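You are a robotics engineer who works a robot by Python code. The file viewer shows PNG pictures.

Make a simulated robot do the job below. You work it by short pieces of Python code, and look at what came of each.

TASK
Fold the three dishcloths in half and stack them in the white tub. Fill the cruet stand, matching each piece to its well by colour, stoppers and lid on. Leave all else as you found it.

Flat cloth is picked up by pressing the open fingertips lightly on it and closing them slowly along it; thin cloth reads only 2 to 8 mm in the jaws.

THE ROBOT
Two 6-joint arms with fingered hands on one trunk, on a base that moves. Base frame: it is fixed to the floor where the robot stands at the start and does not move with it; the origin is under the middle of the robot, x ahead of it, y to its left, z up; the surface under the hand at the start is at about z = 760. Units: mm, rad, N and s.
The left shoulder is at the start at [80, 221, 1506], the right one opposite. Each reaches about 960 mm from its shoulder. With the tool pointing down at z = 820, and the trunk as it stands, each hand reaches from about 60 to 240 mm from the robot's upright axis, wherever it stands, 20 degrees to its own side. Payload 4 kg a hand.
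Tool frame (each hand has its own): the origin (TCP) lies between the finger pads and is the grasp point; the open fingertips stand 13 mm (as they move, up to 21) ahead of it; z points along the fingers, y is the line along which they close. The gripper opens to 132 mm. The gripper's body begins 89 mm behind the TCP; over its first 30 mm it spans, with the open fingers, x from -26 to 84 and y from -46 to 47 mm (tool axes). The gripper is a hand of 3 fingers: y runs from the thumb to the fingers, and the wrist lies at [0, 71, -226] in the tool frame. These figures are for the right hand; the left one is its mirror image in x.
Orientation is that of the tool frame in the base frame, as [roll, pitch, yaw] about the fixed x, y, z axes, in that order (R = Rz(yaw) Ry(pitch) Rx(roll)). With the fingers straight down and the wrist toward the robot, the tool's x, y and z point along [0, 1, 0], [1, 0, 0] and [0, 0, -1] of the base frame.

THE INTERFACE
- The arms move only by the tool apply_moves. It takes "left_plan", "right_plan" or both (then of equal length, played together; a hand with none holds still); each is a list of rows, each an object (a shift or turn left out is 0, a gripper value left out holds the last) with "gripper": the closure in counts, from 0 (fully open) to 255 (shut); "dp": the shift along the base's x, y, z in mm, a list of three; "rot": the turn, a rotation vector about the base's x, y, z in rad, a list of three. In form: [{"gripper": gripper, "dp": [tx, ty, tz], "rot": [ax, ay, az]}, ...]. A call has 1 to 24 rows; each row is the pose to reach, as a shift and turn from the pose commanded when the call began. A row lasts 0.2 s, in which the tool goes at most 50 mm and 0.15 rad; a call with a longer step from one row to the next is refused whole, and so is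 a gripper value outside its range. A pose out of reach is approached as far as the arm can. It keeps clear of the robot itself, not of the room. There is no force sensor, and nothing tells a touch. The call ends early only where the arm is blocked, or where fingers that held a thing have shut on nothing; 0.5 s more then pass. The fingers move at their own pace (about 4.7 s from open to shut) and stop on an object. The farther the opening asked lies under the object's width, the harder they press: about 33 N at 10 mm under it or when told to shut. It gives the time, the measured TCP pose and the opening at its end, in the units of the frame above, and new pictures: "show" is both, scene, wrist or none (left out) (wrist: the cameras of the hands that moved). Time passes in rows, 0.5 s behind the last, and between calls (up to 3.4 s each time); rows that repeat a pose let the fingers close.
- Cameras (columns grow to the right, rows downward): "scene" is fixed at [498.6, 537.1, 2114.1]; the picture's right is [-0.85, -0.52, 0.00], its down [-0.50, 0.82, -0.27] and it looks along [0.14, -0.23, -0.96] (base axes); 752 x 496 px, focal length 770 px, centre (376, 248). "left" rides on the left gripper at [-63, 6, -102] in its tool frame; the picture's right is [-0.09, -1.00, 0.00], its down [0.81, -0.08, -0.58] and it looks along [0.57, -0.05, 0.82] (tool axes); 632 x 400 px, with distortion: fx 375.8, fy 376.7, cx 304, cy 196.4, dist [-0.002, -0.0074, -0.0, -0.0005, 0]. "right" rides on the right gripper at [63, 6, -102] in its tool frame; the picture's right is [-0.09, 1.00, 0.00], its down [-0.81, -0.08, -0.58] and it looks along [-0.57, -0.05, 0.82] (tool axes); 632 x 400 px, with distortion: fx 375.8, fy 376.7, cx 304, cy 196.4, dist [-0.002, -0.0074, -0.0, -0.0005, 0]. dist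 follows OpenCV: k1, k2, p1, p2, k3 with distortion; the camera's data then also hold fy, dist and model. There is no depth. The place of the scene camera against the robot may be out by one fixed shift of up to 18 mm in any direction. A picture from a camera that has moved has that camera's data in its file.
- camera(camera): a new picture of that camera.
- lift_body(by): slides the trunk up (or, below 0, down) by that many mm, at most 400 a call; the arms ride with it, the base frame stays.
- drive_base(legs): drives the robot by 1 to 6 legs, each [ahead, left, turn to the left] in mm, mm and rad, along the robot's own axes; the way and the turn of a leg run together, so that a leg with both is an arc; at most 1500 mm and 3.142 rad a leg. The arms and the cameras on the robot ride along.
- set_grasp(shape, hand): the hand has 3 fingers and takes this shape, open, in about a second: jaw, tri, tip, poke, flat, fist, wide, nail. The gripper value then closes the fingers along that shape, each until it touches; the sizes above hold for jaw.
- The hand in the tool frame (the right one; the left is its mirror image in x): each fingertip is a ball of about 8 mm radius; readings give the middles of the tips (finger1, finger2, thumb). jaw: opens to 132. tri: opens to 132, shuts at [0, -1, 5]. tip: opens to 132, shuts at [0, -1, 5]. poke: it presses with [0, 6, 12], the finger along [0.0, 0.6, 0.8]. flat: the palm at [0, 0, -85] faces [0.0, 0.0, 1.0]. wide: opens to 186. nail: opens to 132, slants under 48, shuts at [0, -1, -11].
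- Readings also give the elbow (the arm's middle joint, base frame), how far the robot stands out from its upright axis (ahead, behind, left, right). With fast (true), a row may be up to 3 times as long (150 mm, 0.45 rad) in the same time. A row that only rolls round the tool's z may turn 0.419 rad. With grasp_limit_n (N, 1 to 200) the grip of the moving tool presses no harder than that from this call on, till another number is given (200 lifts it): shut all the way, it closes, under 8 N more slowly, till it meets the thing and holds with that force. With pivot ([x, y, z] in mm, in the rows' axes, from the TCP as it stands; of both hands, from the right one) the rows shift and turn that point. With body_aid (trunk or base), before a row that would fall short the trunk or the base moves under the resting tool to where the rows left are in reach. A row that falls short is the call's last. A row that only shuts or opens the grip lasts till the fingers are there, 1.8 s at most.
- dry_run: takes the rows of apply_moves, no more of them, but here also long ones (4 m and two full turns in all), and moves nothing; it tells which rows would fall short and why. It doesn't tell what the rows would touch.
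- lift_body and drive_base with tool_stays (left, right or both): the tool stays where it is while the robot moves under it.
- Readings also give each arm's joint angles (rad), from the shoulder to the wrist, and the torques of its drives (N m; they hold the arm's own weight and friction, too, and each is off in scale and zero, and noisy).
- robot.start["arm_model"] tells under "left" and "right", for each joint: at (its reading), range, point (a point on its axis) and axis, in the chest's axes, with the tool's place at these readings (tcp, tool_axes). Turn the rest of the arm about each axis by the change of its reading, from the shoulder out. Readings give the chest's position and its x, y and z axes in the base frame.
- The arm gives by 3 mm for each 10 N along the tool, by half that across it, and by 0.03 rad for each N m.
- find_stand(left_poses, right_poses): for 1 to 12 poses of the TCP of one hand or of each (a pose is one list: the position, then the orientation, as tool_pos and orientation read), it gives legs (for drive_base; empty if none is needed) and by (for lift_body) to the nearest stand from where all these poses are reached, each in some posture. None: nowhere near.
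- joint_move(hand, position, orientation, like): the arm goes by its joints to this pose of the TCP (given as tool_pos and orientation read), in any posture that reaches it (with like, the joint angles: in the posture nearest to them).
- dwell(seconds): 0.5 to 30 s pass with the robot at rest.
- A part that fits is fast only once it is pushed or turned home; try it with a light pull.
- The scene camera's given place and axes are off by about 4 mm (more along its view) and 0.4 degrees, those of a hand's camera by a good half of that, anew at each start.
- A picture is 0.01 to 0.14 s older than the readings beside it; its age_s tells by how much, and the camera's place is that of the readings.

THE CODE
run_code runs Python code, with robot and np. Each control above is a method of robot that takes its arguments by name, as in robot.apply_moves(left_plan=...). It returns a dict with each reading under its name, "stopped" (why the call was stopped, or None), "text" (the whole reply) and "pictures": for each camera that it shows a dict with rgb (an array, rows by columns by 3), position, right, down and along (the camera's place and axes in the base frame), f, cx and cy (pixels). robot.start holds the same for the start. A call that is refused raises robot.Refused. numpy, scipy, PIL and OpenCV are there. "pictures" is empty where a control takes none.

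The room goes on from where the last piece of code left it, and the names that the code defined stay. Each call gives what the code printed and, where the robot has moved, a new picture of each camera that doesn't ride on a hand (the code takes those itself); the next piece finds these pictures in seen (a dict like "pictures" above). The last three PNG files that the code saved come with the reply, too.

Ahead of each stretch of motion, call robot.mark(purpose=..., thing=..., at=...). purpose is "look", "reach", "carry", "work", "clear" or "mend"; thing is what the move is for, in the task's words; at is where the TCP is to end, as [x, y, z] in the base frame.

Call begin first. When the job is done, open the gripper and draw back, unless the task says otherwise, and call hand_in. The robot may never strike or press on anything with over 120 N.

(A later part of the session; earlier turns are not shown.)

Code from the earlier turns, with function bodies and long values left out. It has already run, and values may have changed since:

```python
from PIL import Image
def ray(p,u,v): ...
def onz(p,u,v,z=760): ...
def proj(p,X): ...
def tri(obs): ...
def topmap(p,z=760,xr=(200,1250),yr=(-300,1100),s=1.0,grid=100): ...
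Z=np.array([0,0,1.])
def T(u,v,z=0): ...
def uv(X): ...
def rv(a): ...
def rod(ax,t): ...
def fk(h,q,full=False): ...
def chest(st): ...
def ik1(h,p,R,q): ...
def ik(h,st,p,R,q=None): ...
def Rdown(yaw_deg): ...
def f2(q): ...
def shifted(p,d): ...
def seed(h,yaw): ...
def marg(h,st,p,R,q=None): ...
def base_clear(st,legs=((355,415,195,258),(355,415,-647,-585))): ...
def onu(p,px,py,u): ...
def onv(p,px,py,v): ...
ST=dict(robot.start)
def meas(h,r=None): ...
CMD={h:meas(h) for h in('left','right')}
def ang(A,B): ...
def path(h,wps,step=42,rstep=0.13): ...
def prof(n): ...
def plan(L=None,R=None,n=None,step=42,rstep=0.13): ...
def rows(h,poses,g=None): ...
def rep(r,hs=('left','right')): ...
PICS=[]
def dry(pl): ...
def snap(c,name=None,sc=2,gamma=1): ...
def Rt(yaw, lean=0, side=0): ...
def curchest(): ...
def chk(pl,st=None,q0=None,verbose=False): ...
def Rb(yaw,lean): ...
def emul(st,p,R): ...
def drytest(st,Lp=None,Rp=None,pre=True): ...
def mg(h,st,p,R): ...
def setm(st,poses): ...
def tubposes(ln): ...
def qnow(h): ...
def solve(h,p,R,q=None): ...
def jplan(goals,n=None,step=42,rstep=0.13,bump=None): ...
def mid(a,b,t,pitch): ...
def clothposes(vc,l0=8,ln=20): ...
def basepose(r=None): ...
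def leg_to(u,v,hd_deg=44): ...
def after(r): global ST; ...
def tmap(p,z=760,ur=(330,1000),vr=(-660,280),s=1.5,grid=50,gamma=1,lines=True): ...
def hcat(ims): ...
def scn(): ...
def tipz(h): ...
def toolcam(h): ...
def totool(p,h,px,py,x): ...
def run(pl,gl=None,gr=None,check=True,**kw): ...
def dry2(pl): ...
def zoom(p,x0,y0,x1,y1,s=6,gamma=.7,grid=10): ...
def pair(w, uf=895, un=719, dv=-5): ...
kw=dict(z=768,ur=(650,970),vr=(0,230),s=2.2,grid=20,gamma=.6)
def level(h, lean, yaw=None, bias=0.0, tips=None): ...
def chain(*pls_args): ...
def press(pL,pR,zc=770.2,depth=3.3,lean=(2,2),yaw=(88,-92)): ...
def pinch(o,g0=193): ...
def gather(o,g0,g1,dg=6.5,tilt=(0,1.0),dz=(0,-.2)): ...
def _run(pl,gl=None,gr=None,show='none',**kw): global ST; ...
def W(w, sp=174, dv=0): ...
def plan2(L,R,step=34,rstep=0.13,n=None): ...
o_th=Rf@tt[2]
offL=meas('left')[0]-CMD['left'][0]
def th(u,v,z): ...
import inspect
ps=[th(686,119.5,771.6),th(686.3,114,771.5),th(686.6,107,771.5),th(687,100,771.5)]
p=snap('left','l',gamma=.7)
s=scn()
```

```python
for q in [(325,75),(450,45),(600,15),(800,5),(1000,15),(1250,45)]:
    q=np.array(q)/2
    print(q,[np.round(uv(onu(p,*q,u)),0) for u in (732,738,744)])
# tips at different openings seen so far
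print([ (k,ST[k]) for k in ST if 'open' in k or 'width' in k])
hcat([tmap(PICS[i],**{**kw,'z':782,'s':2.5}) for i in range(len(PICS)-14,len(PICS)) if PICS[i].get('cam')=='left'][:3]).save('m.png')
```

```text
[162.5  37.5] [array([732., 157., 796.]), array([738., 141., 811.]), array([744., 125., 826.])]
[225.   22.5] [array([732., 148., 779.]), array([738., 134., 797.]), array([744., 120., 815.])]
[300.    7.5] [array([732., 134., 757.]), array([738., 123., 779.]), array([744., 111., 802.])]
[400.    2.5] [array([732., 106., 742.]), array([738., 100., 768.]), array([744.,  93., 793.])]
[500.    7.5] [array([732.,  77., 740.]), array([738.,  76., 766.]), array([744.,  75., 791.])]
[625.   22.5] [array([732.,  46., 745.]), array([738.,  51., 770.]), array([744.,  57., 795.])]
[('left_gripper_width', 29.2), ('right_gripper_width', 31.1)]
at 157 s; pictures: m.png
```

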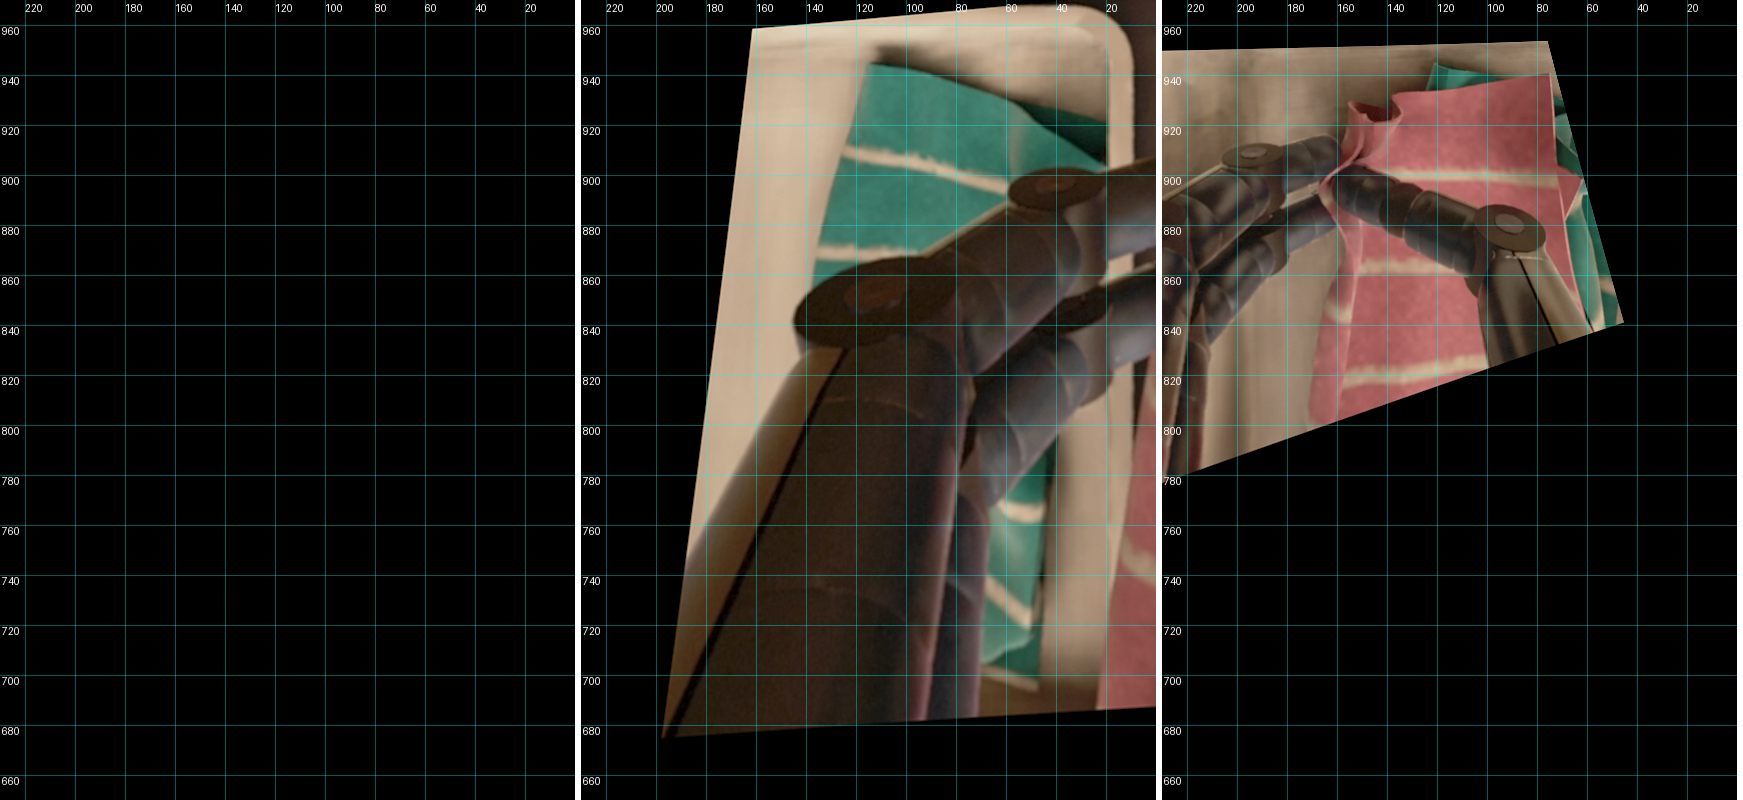

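```python
def tipsw(w): return np.array([[-12.1,w/2+9.7,5.6],[11.7,w/2+9.5,4.8],[.5,-w/2-8.6,3.8]])
def thp(u,v,z,w,yaw,lean,dzf):
    t=tipsw(w);ss=np.linspace(0,40,401)
    s=ss[np.argmin([abs((Rt(yaw,lean,s)@(t[0]-t[2]))[2]-dzf) for s in ss])];R=Rt(yaw,lean,s)
    return (T(u,v,z)-R@t[2]-offL,R)
gw=lambda w: float(np.interp(w,[0,9,25,32,44,60,132],[255,238,205,193,170,140,0]))
A=[thp(687,100,771.5,29.2,y,-5,d) for y,d in((78,16),(73,14),(71,11.5),(71,11))]
ws=[29.2]*4+[34,39,44,49,54,58,58]
B=[thp(687+2*t,100-5*t,771.5,w,71+11*t,-5,11-2*t) for w in ws[4:] for t in [(w-29.2)/28.8]]
for (pp,R),w in zip(A+B,ws): print(np.round(uv(pp+offL+tipsw(w)@R.T)).tolist())
robot.mark(purpose='work',thing='pink dishcloth: even out the two layers',at=list(B[-1][0]))
r=run({'left':A+B},gl=[None]*0+[198]*4+[gw(w) for w in ws[4:]]);print(tipz('left'))
p=snap('left','l',gamma=.7)
```

```text
[[709.0, 141.0, 788.0], [686.0, 144.0, 792.0], [687.0, 100.0, 772.0]]
[[713.0, 140.0, 785.0], [690.0, 144.0, 791.0], [687.0, 100.0, 772.0]]
[[714.0, 139.0, 783.0], [692.0, 145.0, 788.0], [687.0, 100.0, 772.0]]
[[714.0, 140.0, 782.0], [692.0, 146.0, 788.0], [687.0, 100.0, 772.0]]
[[715.0, 144.0, 782.0], [692.0, 150.0, 787.0], [687.0, 99.0, 772.0]]
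[[715.0, 149.0, 782.0], [692.0, 154.0, 786.0], [688.0, 98.0, 772.0]]
[[714.0, 154.0, 781.0], [691.0, 159.0, 785.0], [688.0, 97.0, 772.0]]
[[714.0, 159.0, 781.0], [691.0, 163.0, 785.0], [688.0, 97.0, 772.0]]
[[713.0, 164.0, 781.0], [690.0, 168.0, 784.0], [689.0, 96.0, 772.0]]
[[712.0, 168.0, 780.0], [688.0, 171.0, 784.0], [689.0, 95.0, 772.0]]
[[712.0, 168.0, 780.0], [688.0, 171.0, 784.0], [689.0, 95.0, 772.0]]
t 159.8 stopped None chest [ 171.7 -131.4 1410.2]
  left uvz [695.2 130.4 781.6] err [ 0.1  1.4 -1.7] 0.004 w 34.8 q [0.15 0.28 1.28 0.50 -1.79 1.38] tau [-1.29 16.11 5.46 0.08 -0.03 0.00]
[[709.4 146.4 780.7]
 [685.9 149.8 783.5]
 [691.5 107.6 776.9]]
at 160 s; pictures: scene, l.png
```

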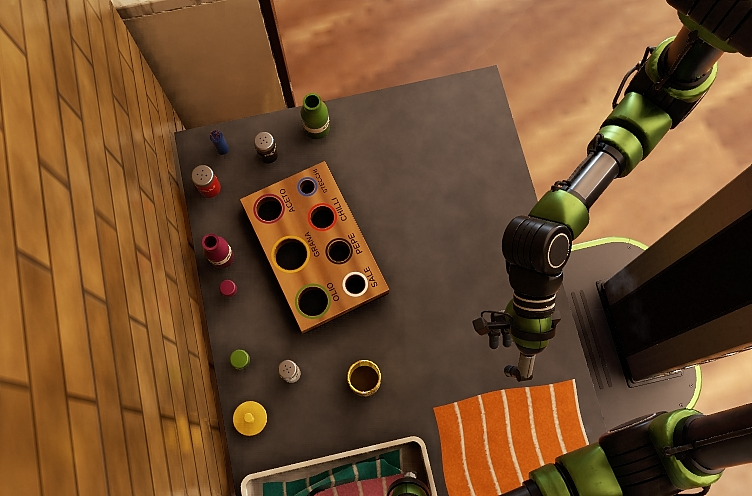

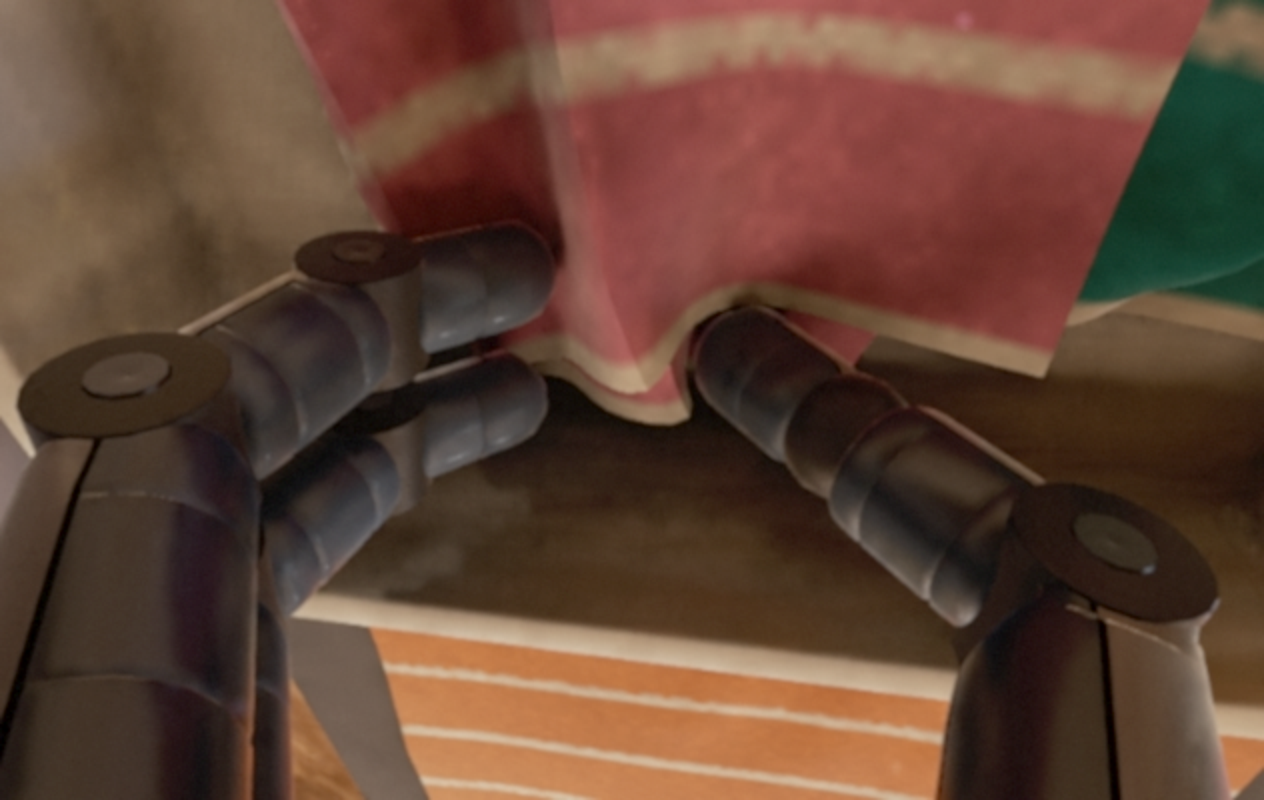

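```python
print(r['text']);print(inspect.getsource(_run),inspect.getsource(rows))
r2=robot.camera(camera='left');print(r2['text'])
```

```text
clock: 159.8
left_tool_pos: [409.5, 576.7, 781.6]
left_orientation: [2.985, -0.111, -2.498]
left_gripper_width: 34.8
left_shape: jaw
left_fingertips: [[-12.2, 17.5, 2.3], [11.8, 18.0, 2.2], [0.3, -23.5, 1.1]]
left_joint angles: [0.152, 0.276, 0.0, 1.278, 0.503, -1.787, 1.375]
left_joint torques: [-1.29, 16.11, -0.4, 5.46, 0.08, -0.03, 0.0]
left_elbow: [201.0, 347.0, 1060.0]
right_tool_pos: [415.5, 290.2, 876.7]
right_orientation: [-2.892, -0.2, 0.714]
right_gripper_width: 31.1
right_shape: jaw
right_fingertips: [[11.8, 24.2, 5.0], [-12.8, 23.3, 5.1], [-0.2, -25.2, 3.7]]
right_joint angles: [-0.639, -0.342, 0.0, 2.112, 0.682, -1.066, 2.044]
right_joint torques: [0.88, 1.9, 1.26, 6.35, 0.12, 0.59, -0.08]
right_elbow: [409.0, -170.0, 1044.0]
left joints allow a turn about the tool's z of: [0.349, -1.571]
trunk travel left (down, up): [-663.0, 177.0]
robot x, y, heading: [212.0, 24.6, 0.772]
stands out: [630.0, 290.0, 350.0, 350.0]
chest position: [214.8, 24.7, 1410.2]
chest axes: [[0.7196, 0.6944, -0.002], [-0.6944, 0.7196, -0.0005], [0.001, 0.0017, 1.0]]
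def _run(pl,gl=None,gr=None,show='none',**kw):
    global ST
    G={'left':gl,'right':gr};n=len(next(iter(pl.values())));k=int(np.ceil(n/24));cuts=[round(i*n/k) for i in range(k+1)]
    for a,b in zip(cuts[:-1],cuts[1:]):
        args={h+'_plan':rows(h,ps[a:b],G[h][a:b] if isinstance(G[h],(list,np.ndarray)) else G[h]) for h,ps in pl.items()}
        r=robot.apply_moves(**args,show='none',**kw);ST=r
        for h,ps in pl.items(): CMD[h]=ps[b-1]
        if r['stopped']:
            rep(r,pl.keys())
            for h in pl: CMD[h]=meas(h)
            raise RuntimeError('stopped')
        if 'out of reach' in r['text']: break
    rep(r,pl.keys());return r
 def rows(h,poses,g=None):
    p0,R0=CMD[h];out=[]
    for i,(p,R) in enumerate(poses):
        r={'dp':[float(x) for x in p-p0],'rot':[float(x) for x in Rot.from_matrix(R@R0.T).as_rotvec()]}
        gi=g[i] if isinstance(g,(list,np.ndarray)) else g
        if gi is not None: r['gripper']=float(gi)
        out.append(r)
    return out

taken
at 160 s; pictures: none, as the robot has not moved
```

```python
p=snap('left','l',gamma=.7)
d=robot.dry_run(left_plan=[{'dp':[0,0,1.0]}]);print(d['text'])
```

```text
every row is in reach
left fingertips at the last pose, as now bent (base frame): [[409.0, 598.0, 780.0], [389.0, 584.0, 782.0], [423.0, 558.0, 777.0]]
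at 160 s; pictures: scene, l.png
```

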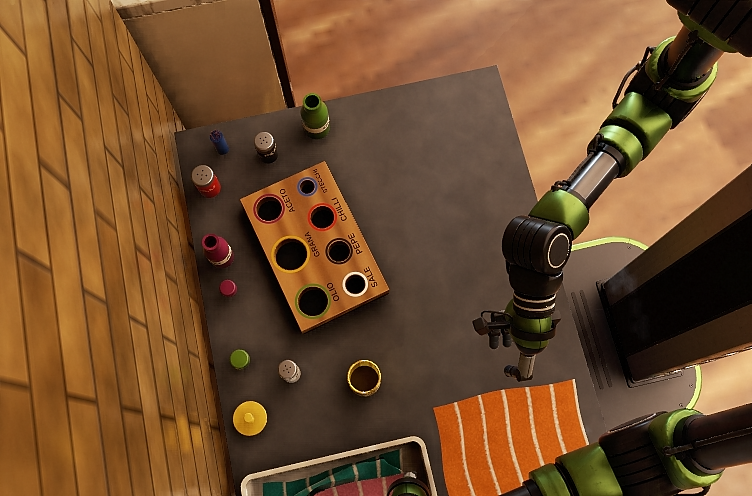

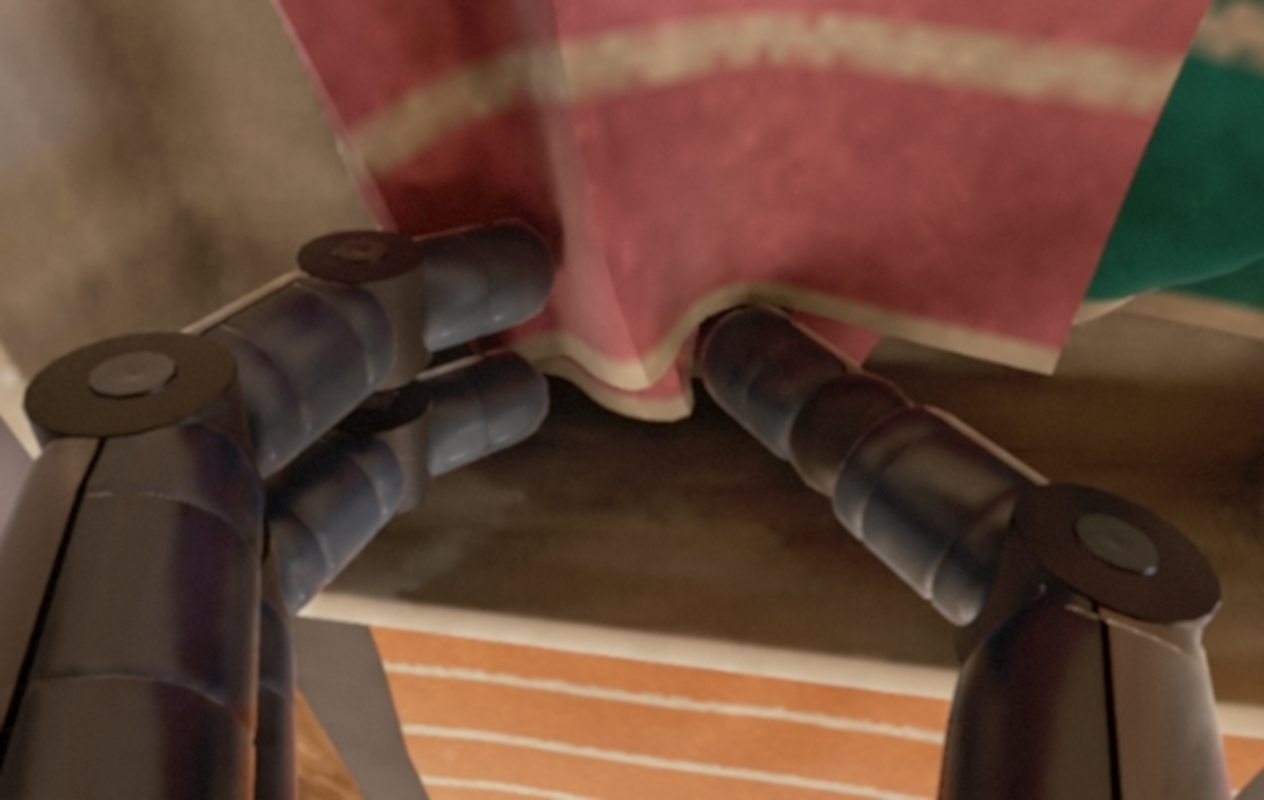

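```python
p0,R0=CMD['left']
r=run({'left':[(p0+Z*1.5,R0),(p0+Z*2.5,R0),(p0+Z*2.5,R0),(p0+Z*2.5,R0)]},gl=gw(56));print(tipz('left'),ST['left_fingertips'])
p=snap('left','l',gamma=.7)
```

```text
t 161.4 stopped None chest [ 171.  -131.7 1410.3]
  left uvz [694.5 130.6 785.1] err [-0.5  1.6 -0.7] 0.004 w 57.4 q [0.15 0.27 1.29 0.50 -1.79 1.38] tau [-1.19 16.10 4.93 0.17 0.03 -0.06]
[[710.4 164.2 784.4]
 [687.  168.9 786.8]
 [688.8  93.3 775.4]] [[-11.6, 35.0, 4.9], [12.3, 36.7, 5.5], [0.0, -38.8, 3.8]]
at 161 s; pictures: scene, l.png
```

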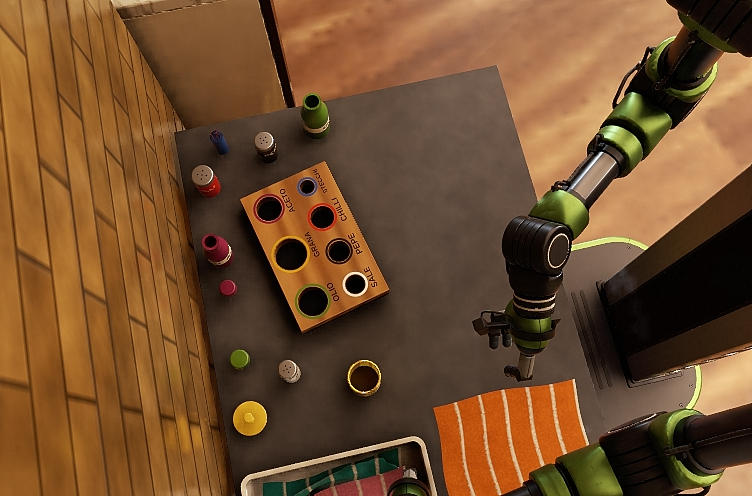

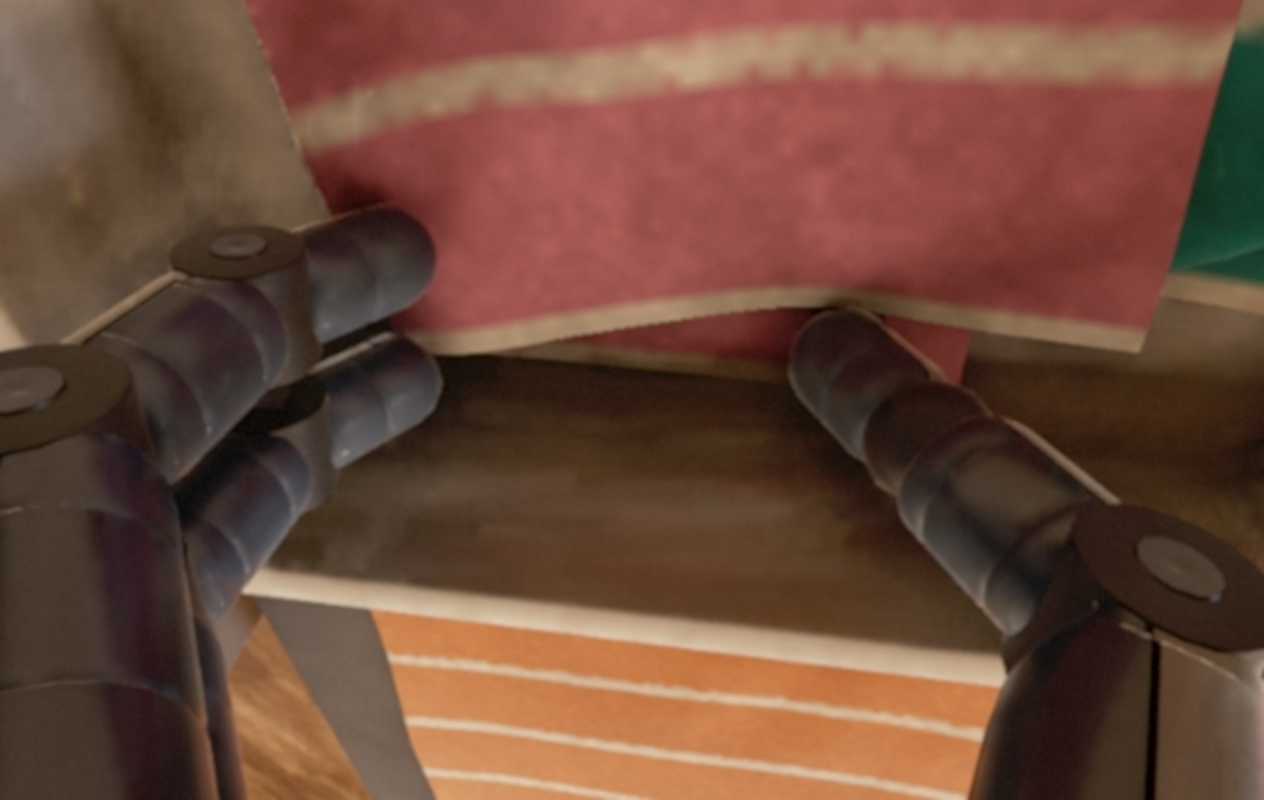

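```python
for q in [(1143,350),(968,340),(945,385),(300,135)]: print(np.round(uv(onz(p,q[0]/2,q[1]/2,768))),np.round(uv(onz(p,q[0]/2,q[1]/2,776))))
a=thp(689.5,85,773.8,70,82,-5,8.2)
r=run({'left':[a,a,a]},gl=gw(70));print(tipz('left'),ST['left_fingertips'])
p=snap('left','l',gamma=.7)
for q in [(1143,350)]: pass
```

```text
[689.  44. 768.] [694.  49. 776.]
[689.  72. 768.] [694.  75. 776.]
[679.  73. 768.] [685.  76. 776.]
[722. 184. 768.] [725. 179. 776.]
t 162.8 stopped None chest [ 171.3 -131.7 1410.3]
  left uvz [696.2 126.5 783.8] err [-0.2  1.4 -1.5] 0.001 w 55.1 q [0.16 0.28 1.28 0.53 -1.79 1.37] tau [-1.11 16.03 5.39 0.10 -0.02 -0.05]
[[712.6 159.2 782.8]
 [689.  163.5 784.1]
 [690.7  90.9 776.7]] [[-12.2, 34.3, 4.1], [11.8, 35.4, 5.5], [0.1, -36.6, 2.5]]
at 163 s; pictures: scene, l.png
```

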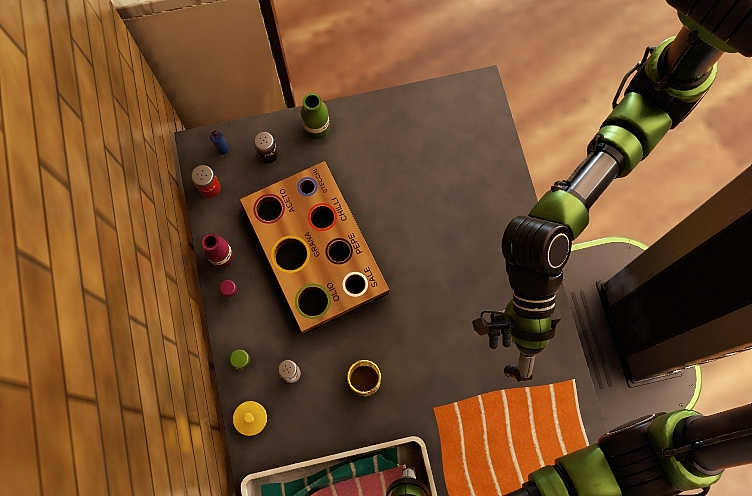

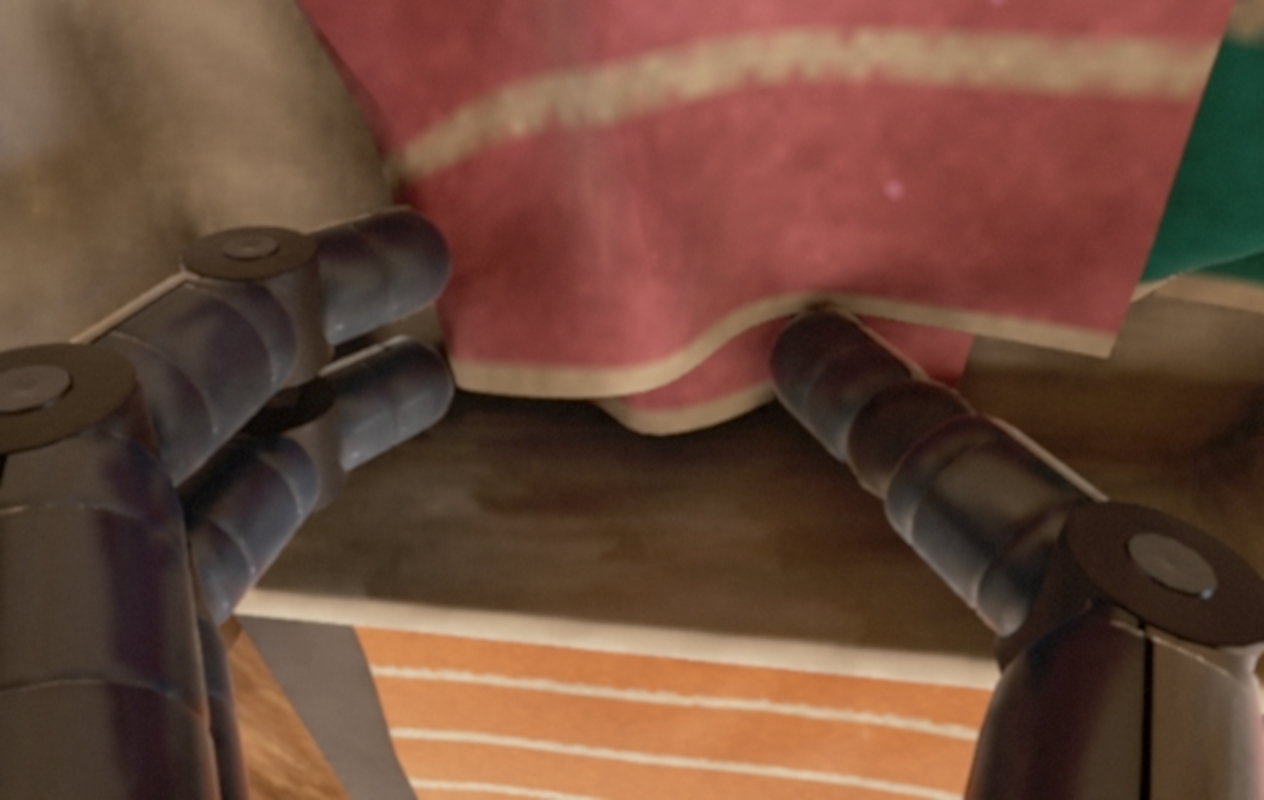

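```python
p0,R0=CMD['left']
robot.mark(purpose='clear',thing='pink dishcloth',at=list(T(800,125,925)))
pl={'left':[(p0+Z*2,R0),(p0+Z*3.5,R0),(p0+Z*3.5,R0),(p0+Z*5,R0)]}
c0=CMD['left'];CMD['left']=pl['left'][-1]
pl2=plan(L=[(T(700,128,830),R0),(T(740,128,890),Rt(88,10,5)),(T(815,125,925),Rt(90,20,3))]);CMD['left']=c0
r=run({'left':pl['left']+pl2['left']},gl=[gw(66)]*6+[gw(44)]*(len(pl2['left'])-2))
p=snap('left','l',gamma=.7);tmap(p,**{**kw,'z':778,'s':3}).save('m.png')
```

```text
t 165.9 stopped None chest [ 171.3 -131.5 1410.3]
  left uvz [815.2 126.5 923.5] err [ 0.2  1.5 -1.5] 0.003 w 44.0 q [0.20 0.34 1.55 0.70 -1.67 1.39] tau [-0.40 18.12 5.76 0.31 0.37 -0.05]
at 166 s; pictures: scene, l.png, m.png
```

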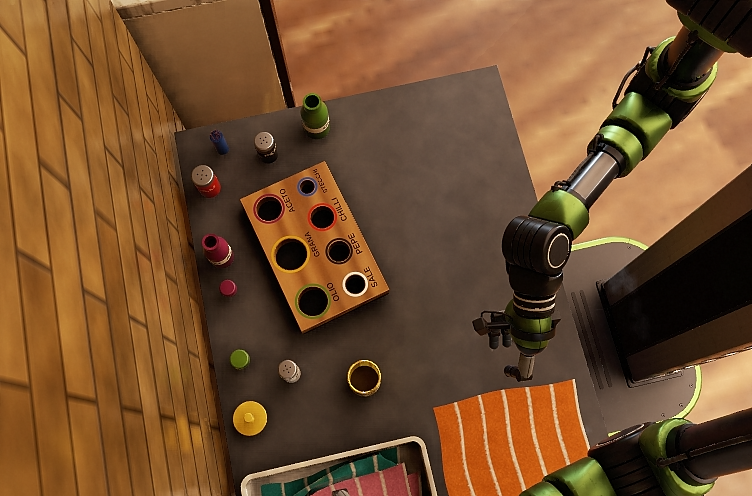

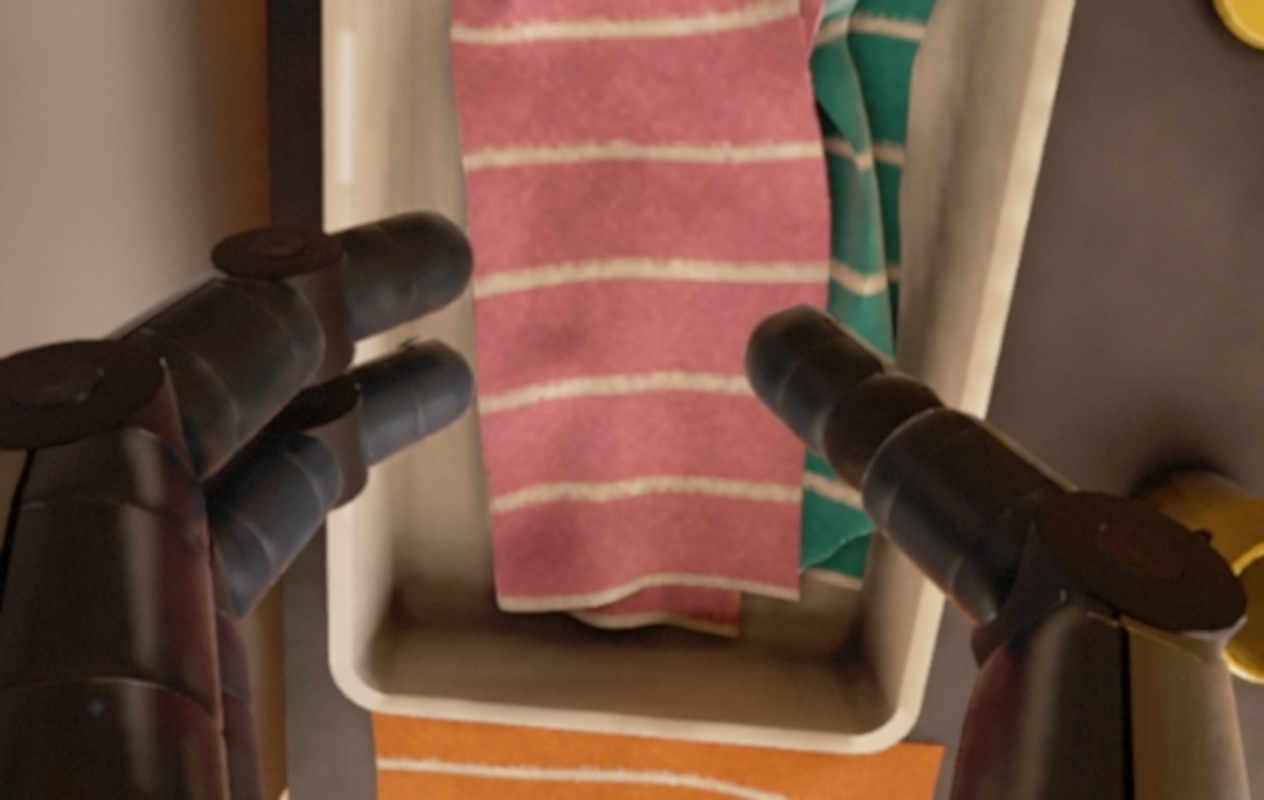

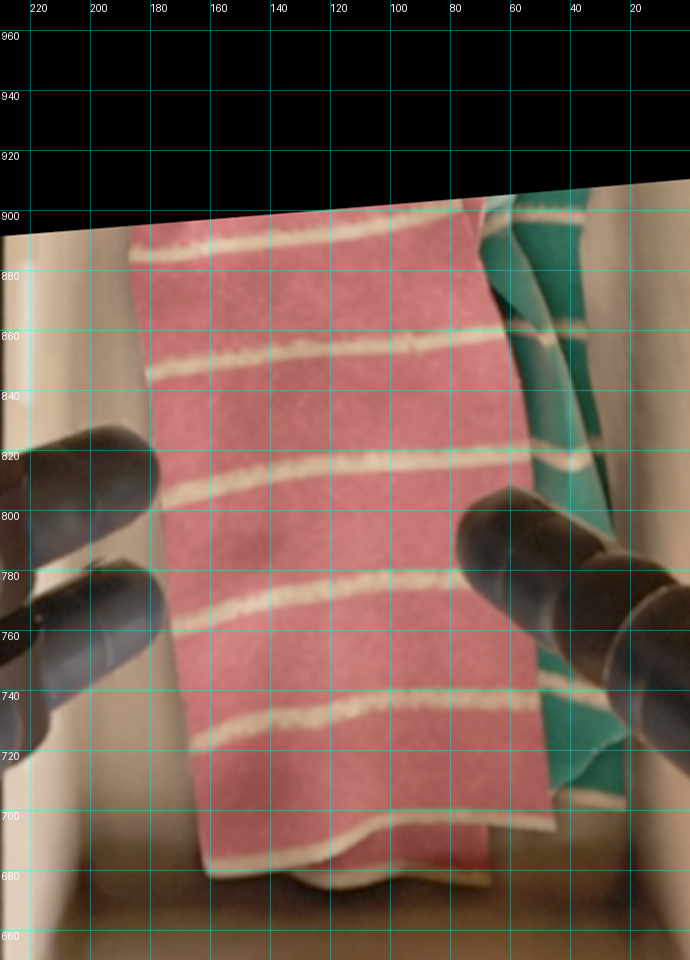

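```python
s=scn();ko=dict(z=762.5,ur=(340,680),vr=(-60,260),s=2.2,grid=20,gamma=.7)
hcat([tmap(s,**ko),tmap(p,**ko)]).save('m.png')
pl=plan2([(T(700,110,900),Rt(88,10,0)),(T(600,97,830),Rt(88,4,0)),(T(597,97,776),Rt(88,2,0))],
         [(T(470,-20,880),Rt(-90,10,10)),(T(412,98,830),Rt(-92,4,2)),(T(410,100,776),Rt(-92,2,0))])
dry2(pl);chk(pl)
```

```text
11 left hand would fall short: row 9 (row 9: the arm would meet the other arm; short by 18.0 mm and 0.017 rad; another posture of the arm reaches the last pose; with body_aid the robot looks for a place from which the rows are in reach)
right hand would fall short: row 8, 9 (row 8: the arm would meet the other arm; short by 30.0 mm and 0.035 rad; another posture of the arm reaches the last pose; with body_aid the robot looks for a place from which the rows are in reach)
left 11 bad [] qmin [0.20 -0.09 1.59 0.69 -1.87 1.35] qmax [0.23 0.31 1.87 0.75 -1.71 1.49] end [0.23 -0.07 1.66 0.69 -1.73 1.35] maxstep 0.08
    elbow end [ 258.    89.7 1034.1] zmin 1034 vmax 117 wrist end [ 591.6  167.7 1001.5] umax 725 vmax 184
right 11 bad [] qmin [-1.20 -0.32 1.48 0.21 -1.07 2.08] qmax [-0.67 0.09 2.10 0.65 -0.91 2.73] end [-1.19 0.09 1.48 0.25 -0.91 2.70] maxstep 0.12
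    elbow end [ 273.5 -288.4 1040.2] zmin 1033 vmax -288 wrist end [ 399.8   29.4 1001.4] umax 451 vmax 29
at 166 s; pictures: scene, m.png
```

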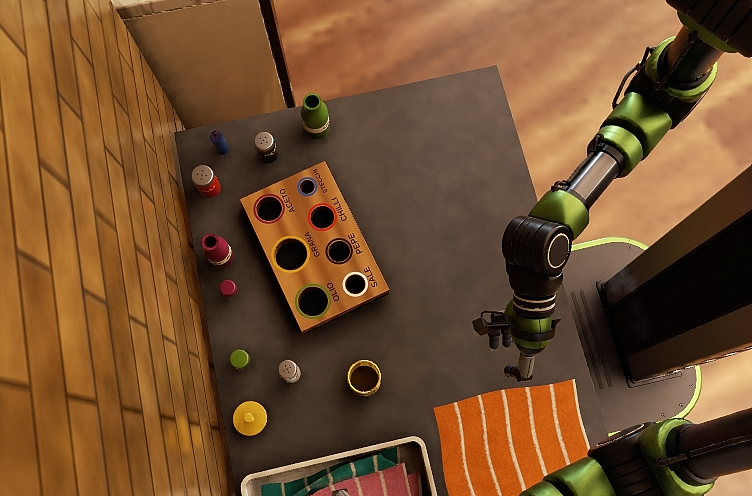

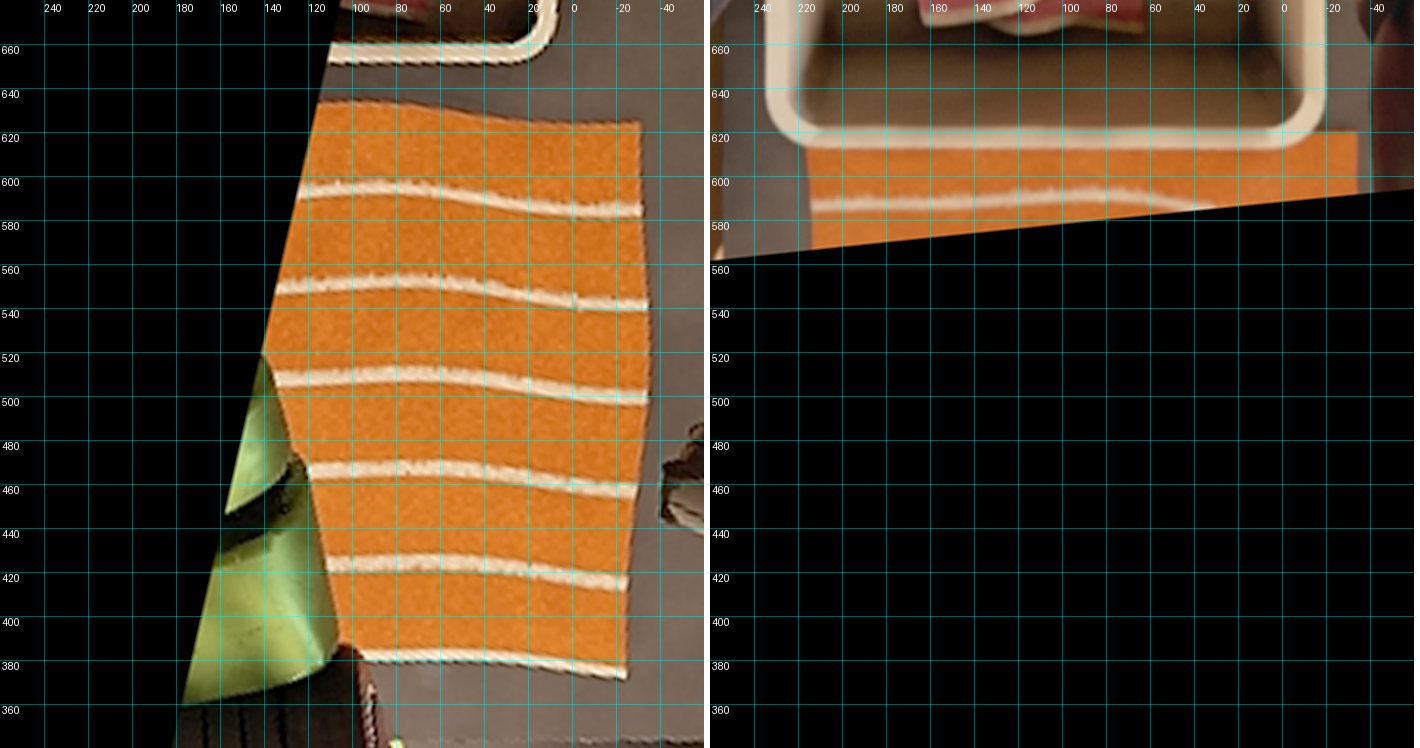

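```python
robot.mark(purpose='reach',thing='orange dishcloth',at=list(T(597,95,775)))
after(robot.lift_body(by=135))
pl=plan2([(T(720,110,990),Rt(88,12,0)),(T(620,97,900),Rt(88,5,0)),(T(597,95,835),Rt(88,2,0))],
         [(T(470,-20,960),Rt(-90,9,9)),(T(425,75,890),Rt(-92,4,3)),(T(416,100,835),Rt(-92,2,0))],step=42)
pl_t={h:v+[(v[-1][0]-Z*30,v[-1][1]),(v[-1][0]-Z*62,v[-1][1])] for h,v in pl.items()}
if dry2(pl_t):
    run(pl,gl=170,gr=170)
    pL=snap('left');pR=snap('right');hcat([tmap(pL,**ko),tmap(pR,**ko)]).save('m.png')
else: chk(pl_t)
```

```text
t 168.1 stopped None chest [ 171.3 -131.6 1545.8]
  left uvz [ 814.5  126.7 1057.4] err [0. 0. 0.] 0.000 w 44.0 q [0.20 0.34 1.55 0.70 -1.67 1.39] tau [-1.39 17.88 5.54 0.22 0.33 -0.12]
  right uvz [ 499.8  -79.5 1011. ] err [0. 0. 0.] 0.000 w 31.1 q [-0.64 -0.34 2.11 0.68 -1.06 2.04] tau [1.93 2.13 6.10 0.23 0.55 -0.19]
  base [ 168.8 -131.6 1545.8] hd 43.99 [211.9, 24.6, 0.772]
12 every row is in reach
t 170.5 stopped None chest [ 171.1 -130.3 1545.5]
  left uvz [597.4  94.9 836. ] err [ 0.4 -0.1  1. ] 0.003 w 44.0 q [0.22 -0.04 1.41 0.68 -1.54 1.22] tau [-0.82 9.87 5.10 0.23 -0.07 -0.08]
  right uvz [416.6 100.  835.8] err [ 0.6 -0.   0.8] 0.007 w 44.0 q [-1.19 0.14 1.20 0.31 -0.68 2.60] tau [0.89 13.31 5.36 0.02 0.51 -0.14]
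at 170 s; pictures: scene, m.png
```

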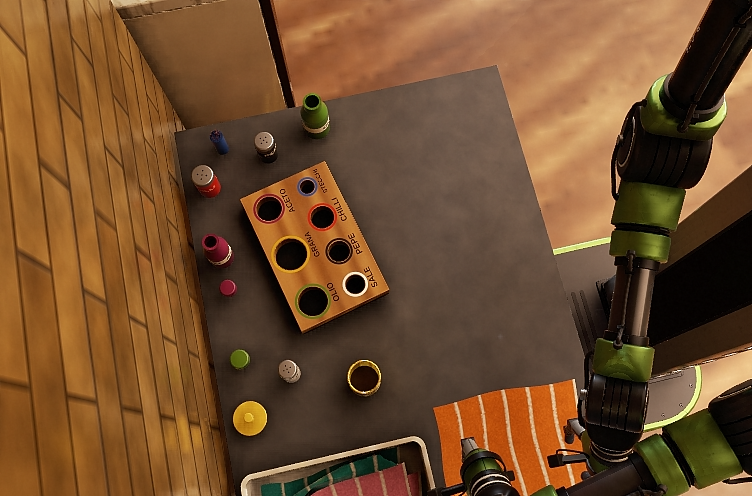

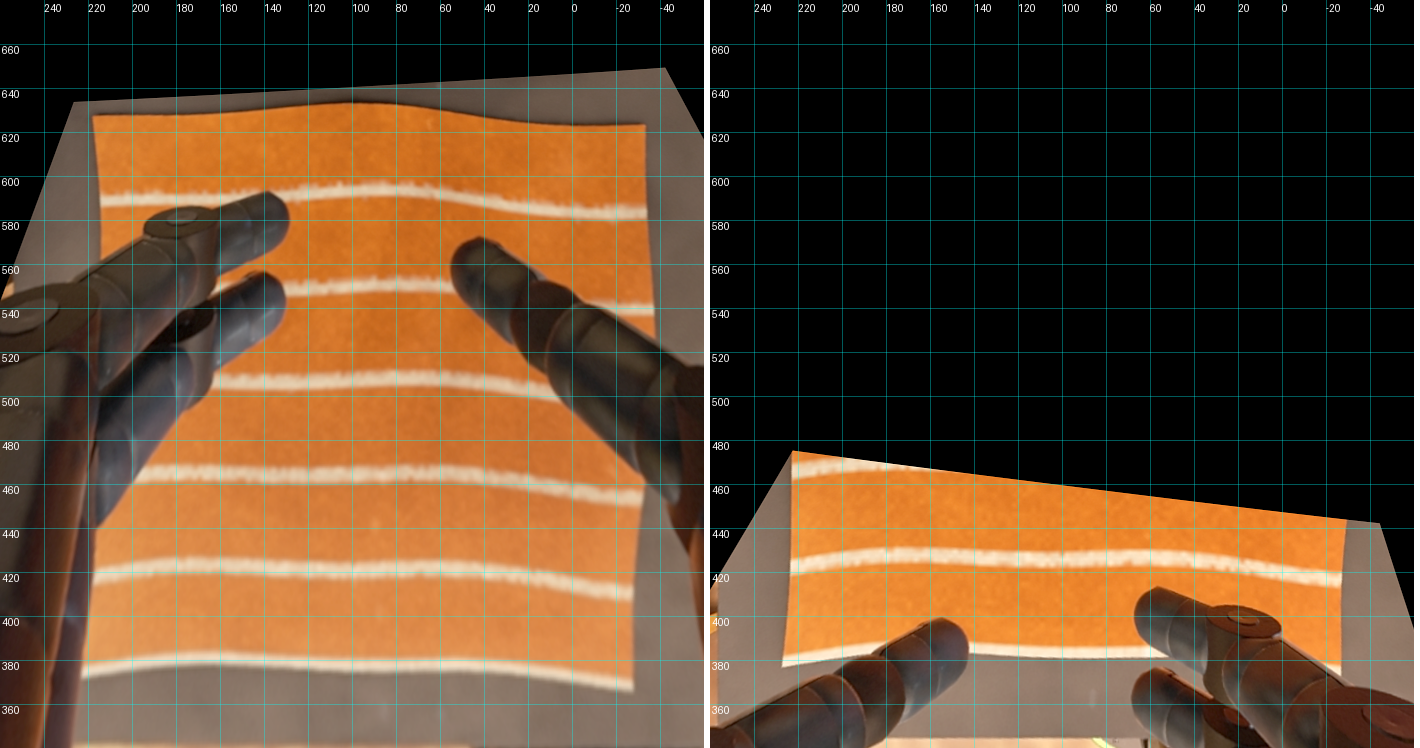

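```python
robot.mark(purpose='reach',thing='orange dishcloth',at=list(T(595,89,775)))
PO=press((595,89),(419,95),depth=2.0,yaw=(88,-92))
robot.mark(purpose='work',thing='orange dishcloth: pinch up its centre line',at=list(T(595,89,775)))
gather(PO,170,209,tilt=(0,.5),dz=(0,-.1))
pL=snap('left');pR=snap('right')
g=lambda p:Image.fromarray(((p['rgb']/255.)**.7*255).astype(np.uint8)).resize((948,600),Image.BICUBIC)
hcat([g(pL),g(pR)]).save('m.png')
```

```text
t 172.2 stopped None chest [ 170.  -131.1 1545.7]
  left uvz [594.8  89.2 774.7] err [0.2 0.1 2.2] 0.004 w 44.4 q [0.19 0.02 1.15 0.68 -1.36 1.12] tau [-0.64 9.12 4.13 0.08 -0.03 -0.02]
  right uvz [418.6  96.5 775.7] err [0.2 1.5 3.3] 0.014 w 44.0 q [-1.18 0.25 0.86 0.42 -0.49 2.46] tau [2.88 11.45 2.56 -0.33 0.30 -0.24]
{'left': np.float64(1.2), 'right': np.float64(-2.4)}
[[607.6 118.3 771.1]
 [584.  119.3 770.3]
 [594.3  58.4 769.9]] [[429.8  66.  772.1]
 [405.6  66.9 771.2]
 [419.6 127.8 771.5]]
t 174.5 stopped None chest [ 171.  -130.6 1545.6]
  left uvz [594.5  89.  773.5] err [-0.1 -0.   1.1] 0.004 w 13.7 q [0.18 0.02 1.15 0.67 -1.36 1.12] tau [-0.69 10.39 4.65 0.29 -0.05 -0.08]
  right uvz [418.9  96.2 773.9] err [0.5 1.2 1.6] 0.004 w 17.0 q [-1.19 0.26 0.84 0.39 -0.50 2.49] tau [1.31 11.61 3.29 -0.15 0.26 -0.09]
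[[607.2  99.8 770.4]
 [582.7 102.2 769.3]
 [594.2  78.5 771.2]] [[430.1  80.4 769.3]
 [406.4  82.9 770.4]
 [419.  110.7 770.9]]
at 175 s; pictures: scene, m.png
```

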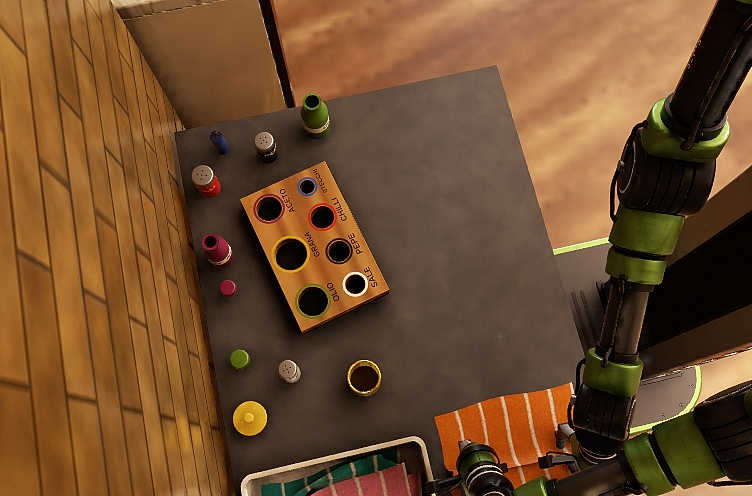

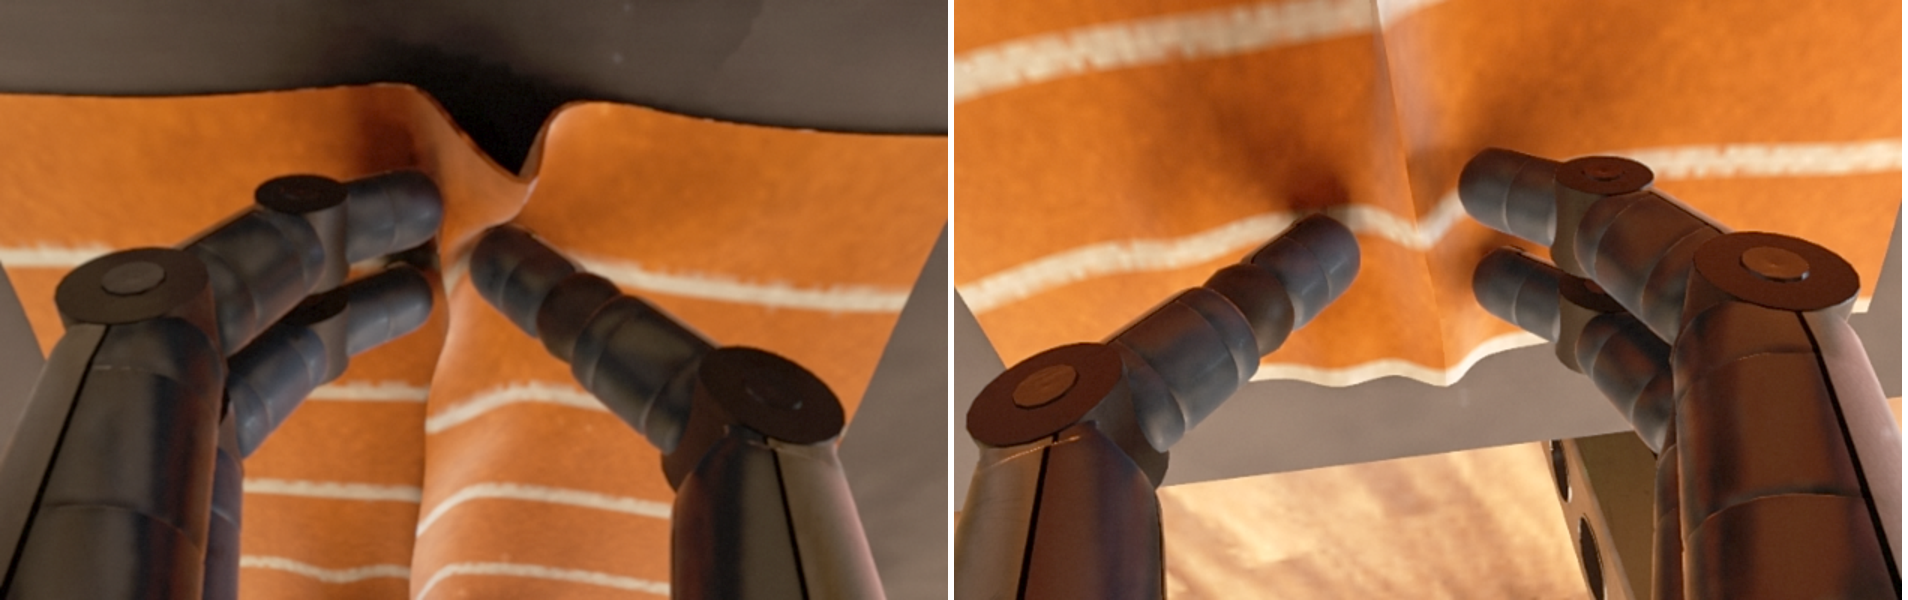

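```python
s=scn();hcat([tmap(pL,**ko),tmap(pR,**ko),tmap(s,**ko)]).save('m.png')
```

```text
at 175 s; pictures: none, as the robot has not moved
```

View m.png

```text
The path m.png is not an absolute path, it should start with `/`. Maybe you meant /m.png?
```

```python
import os;print(os.getcwd())
ko2={**ko,'s':2}
hcat([tmap(pL,**ko2),tmap(pR,**ko2),tmap(s,**ko2)]).save('m2.png')
```

```text
/workdir/runs/start0
at 175 s; pictures: m2.png
```

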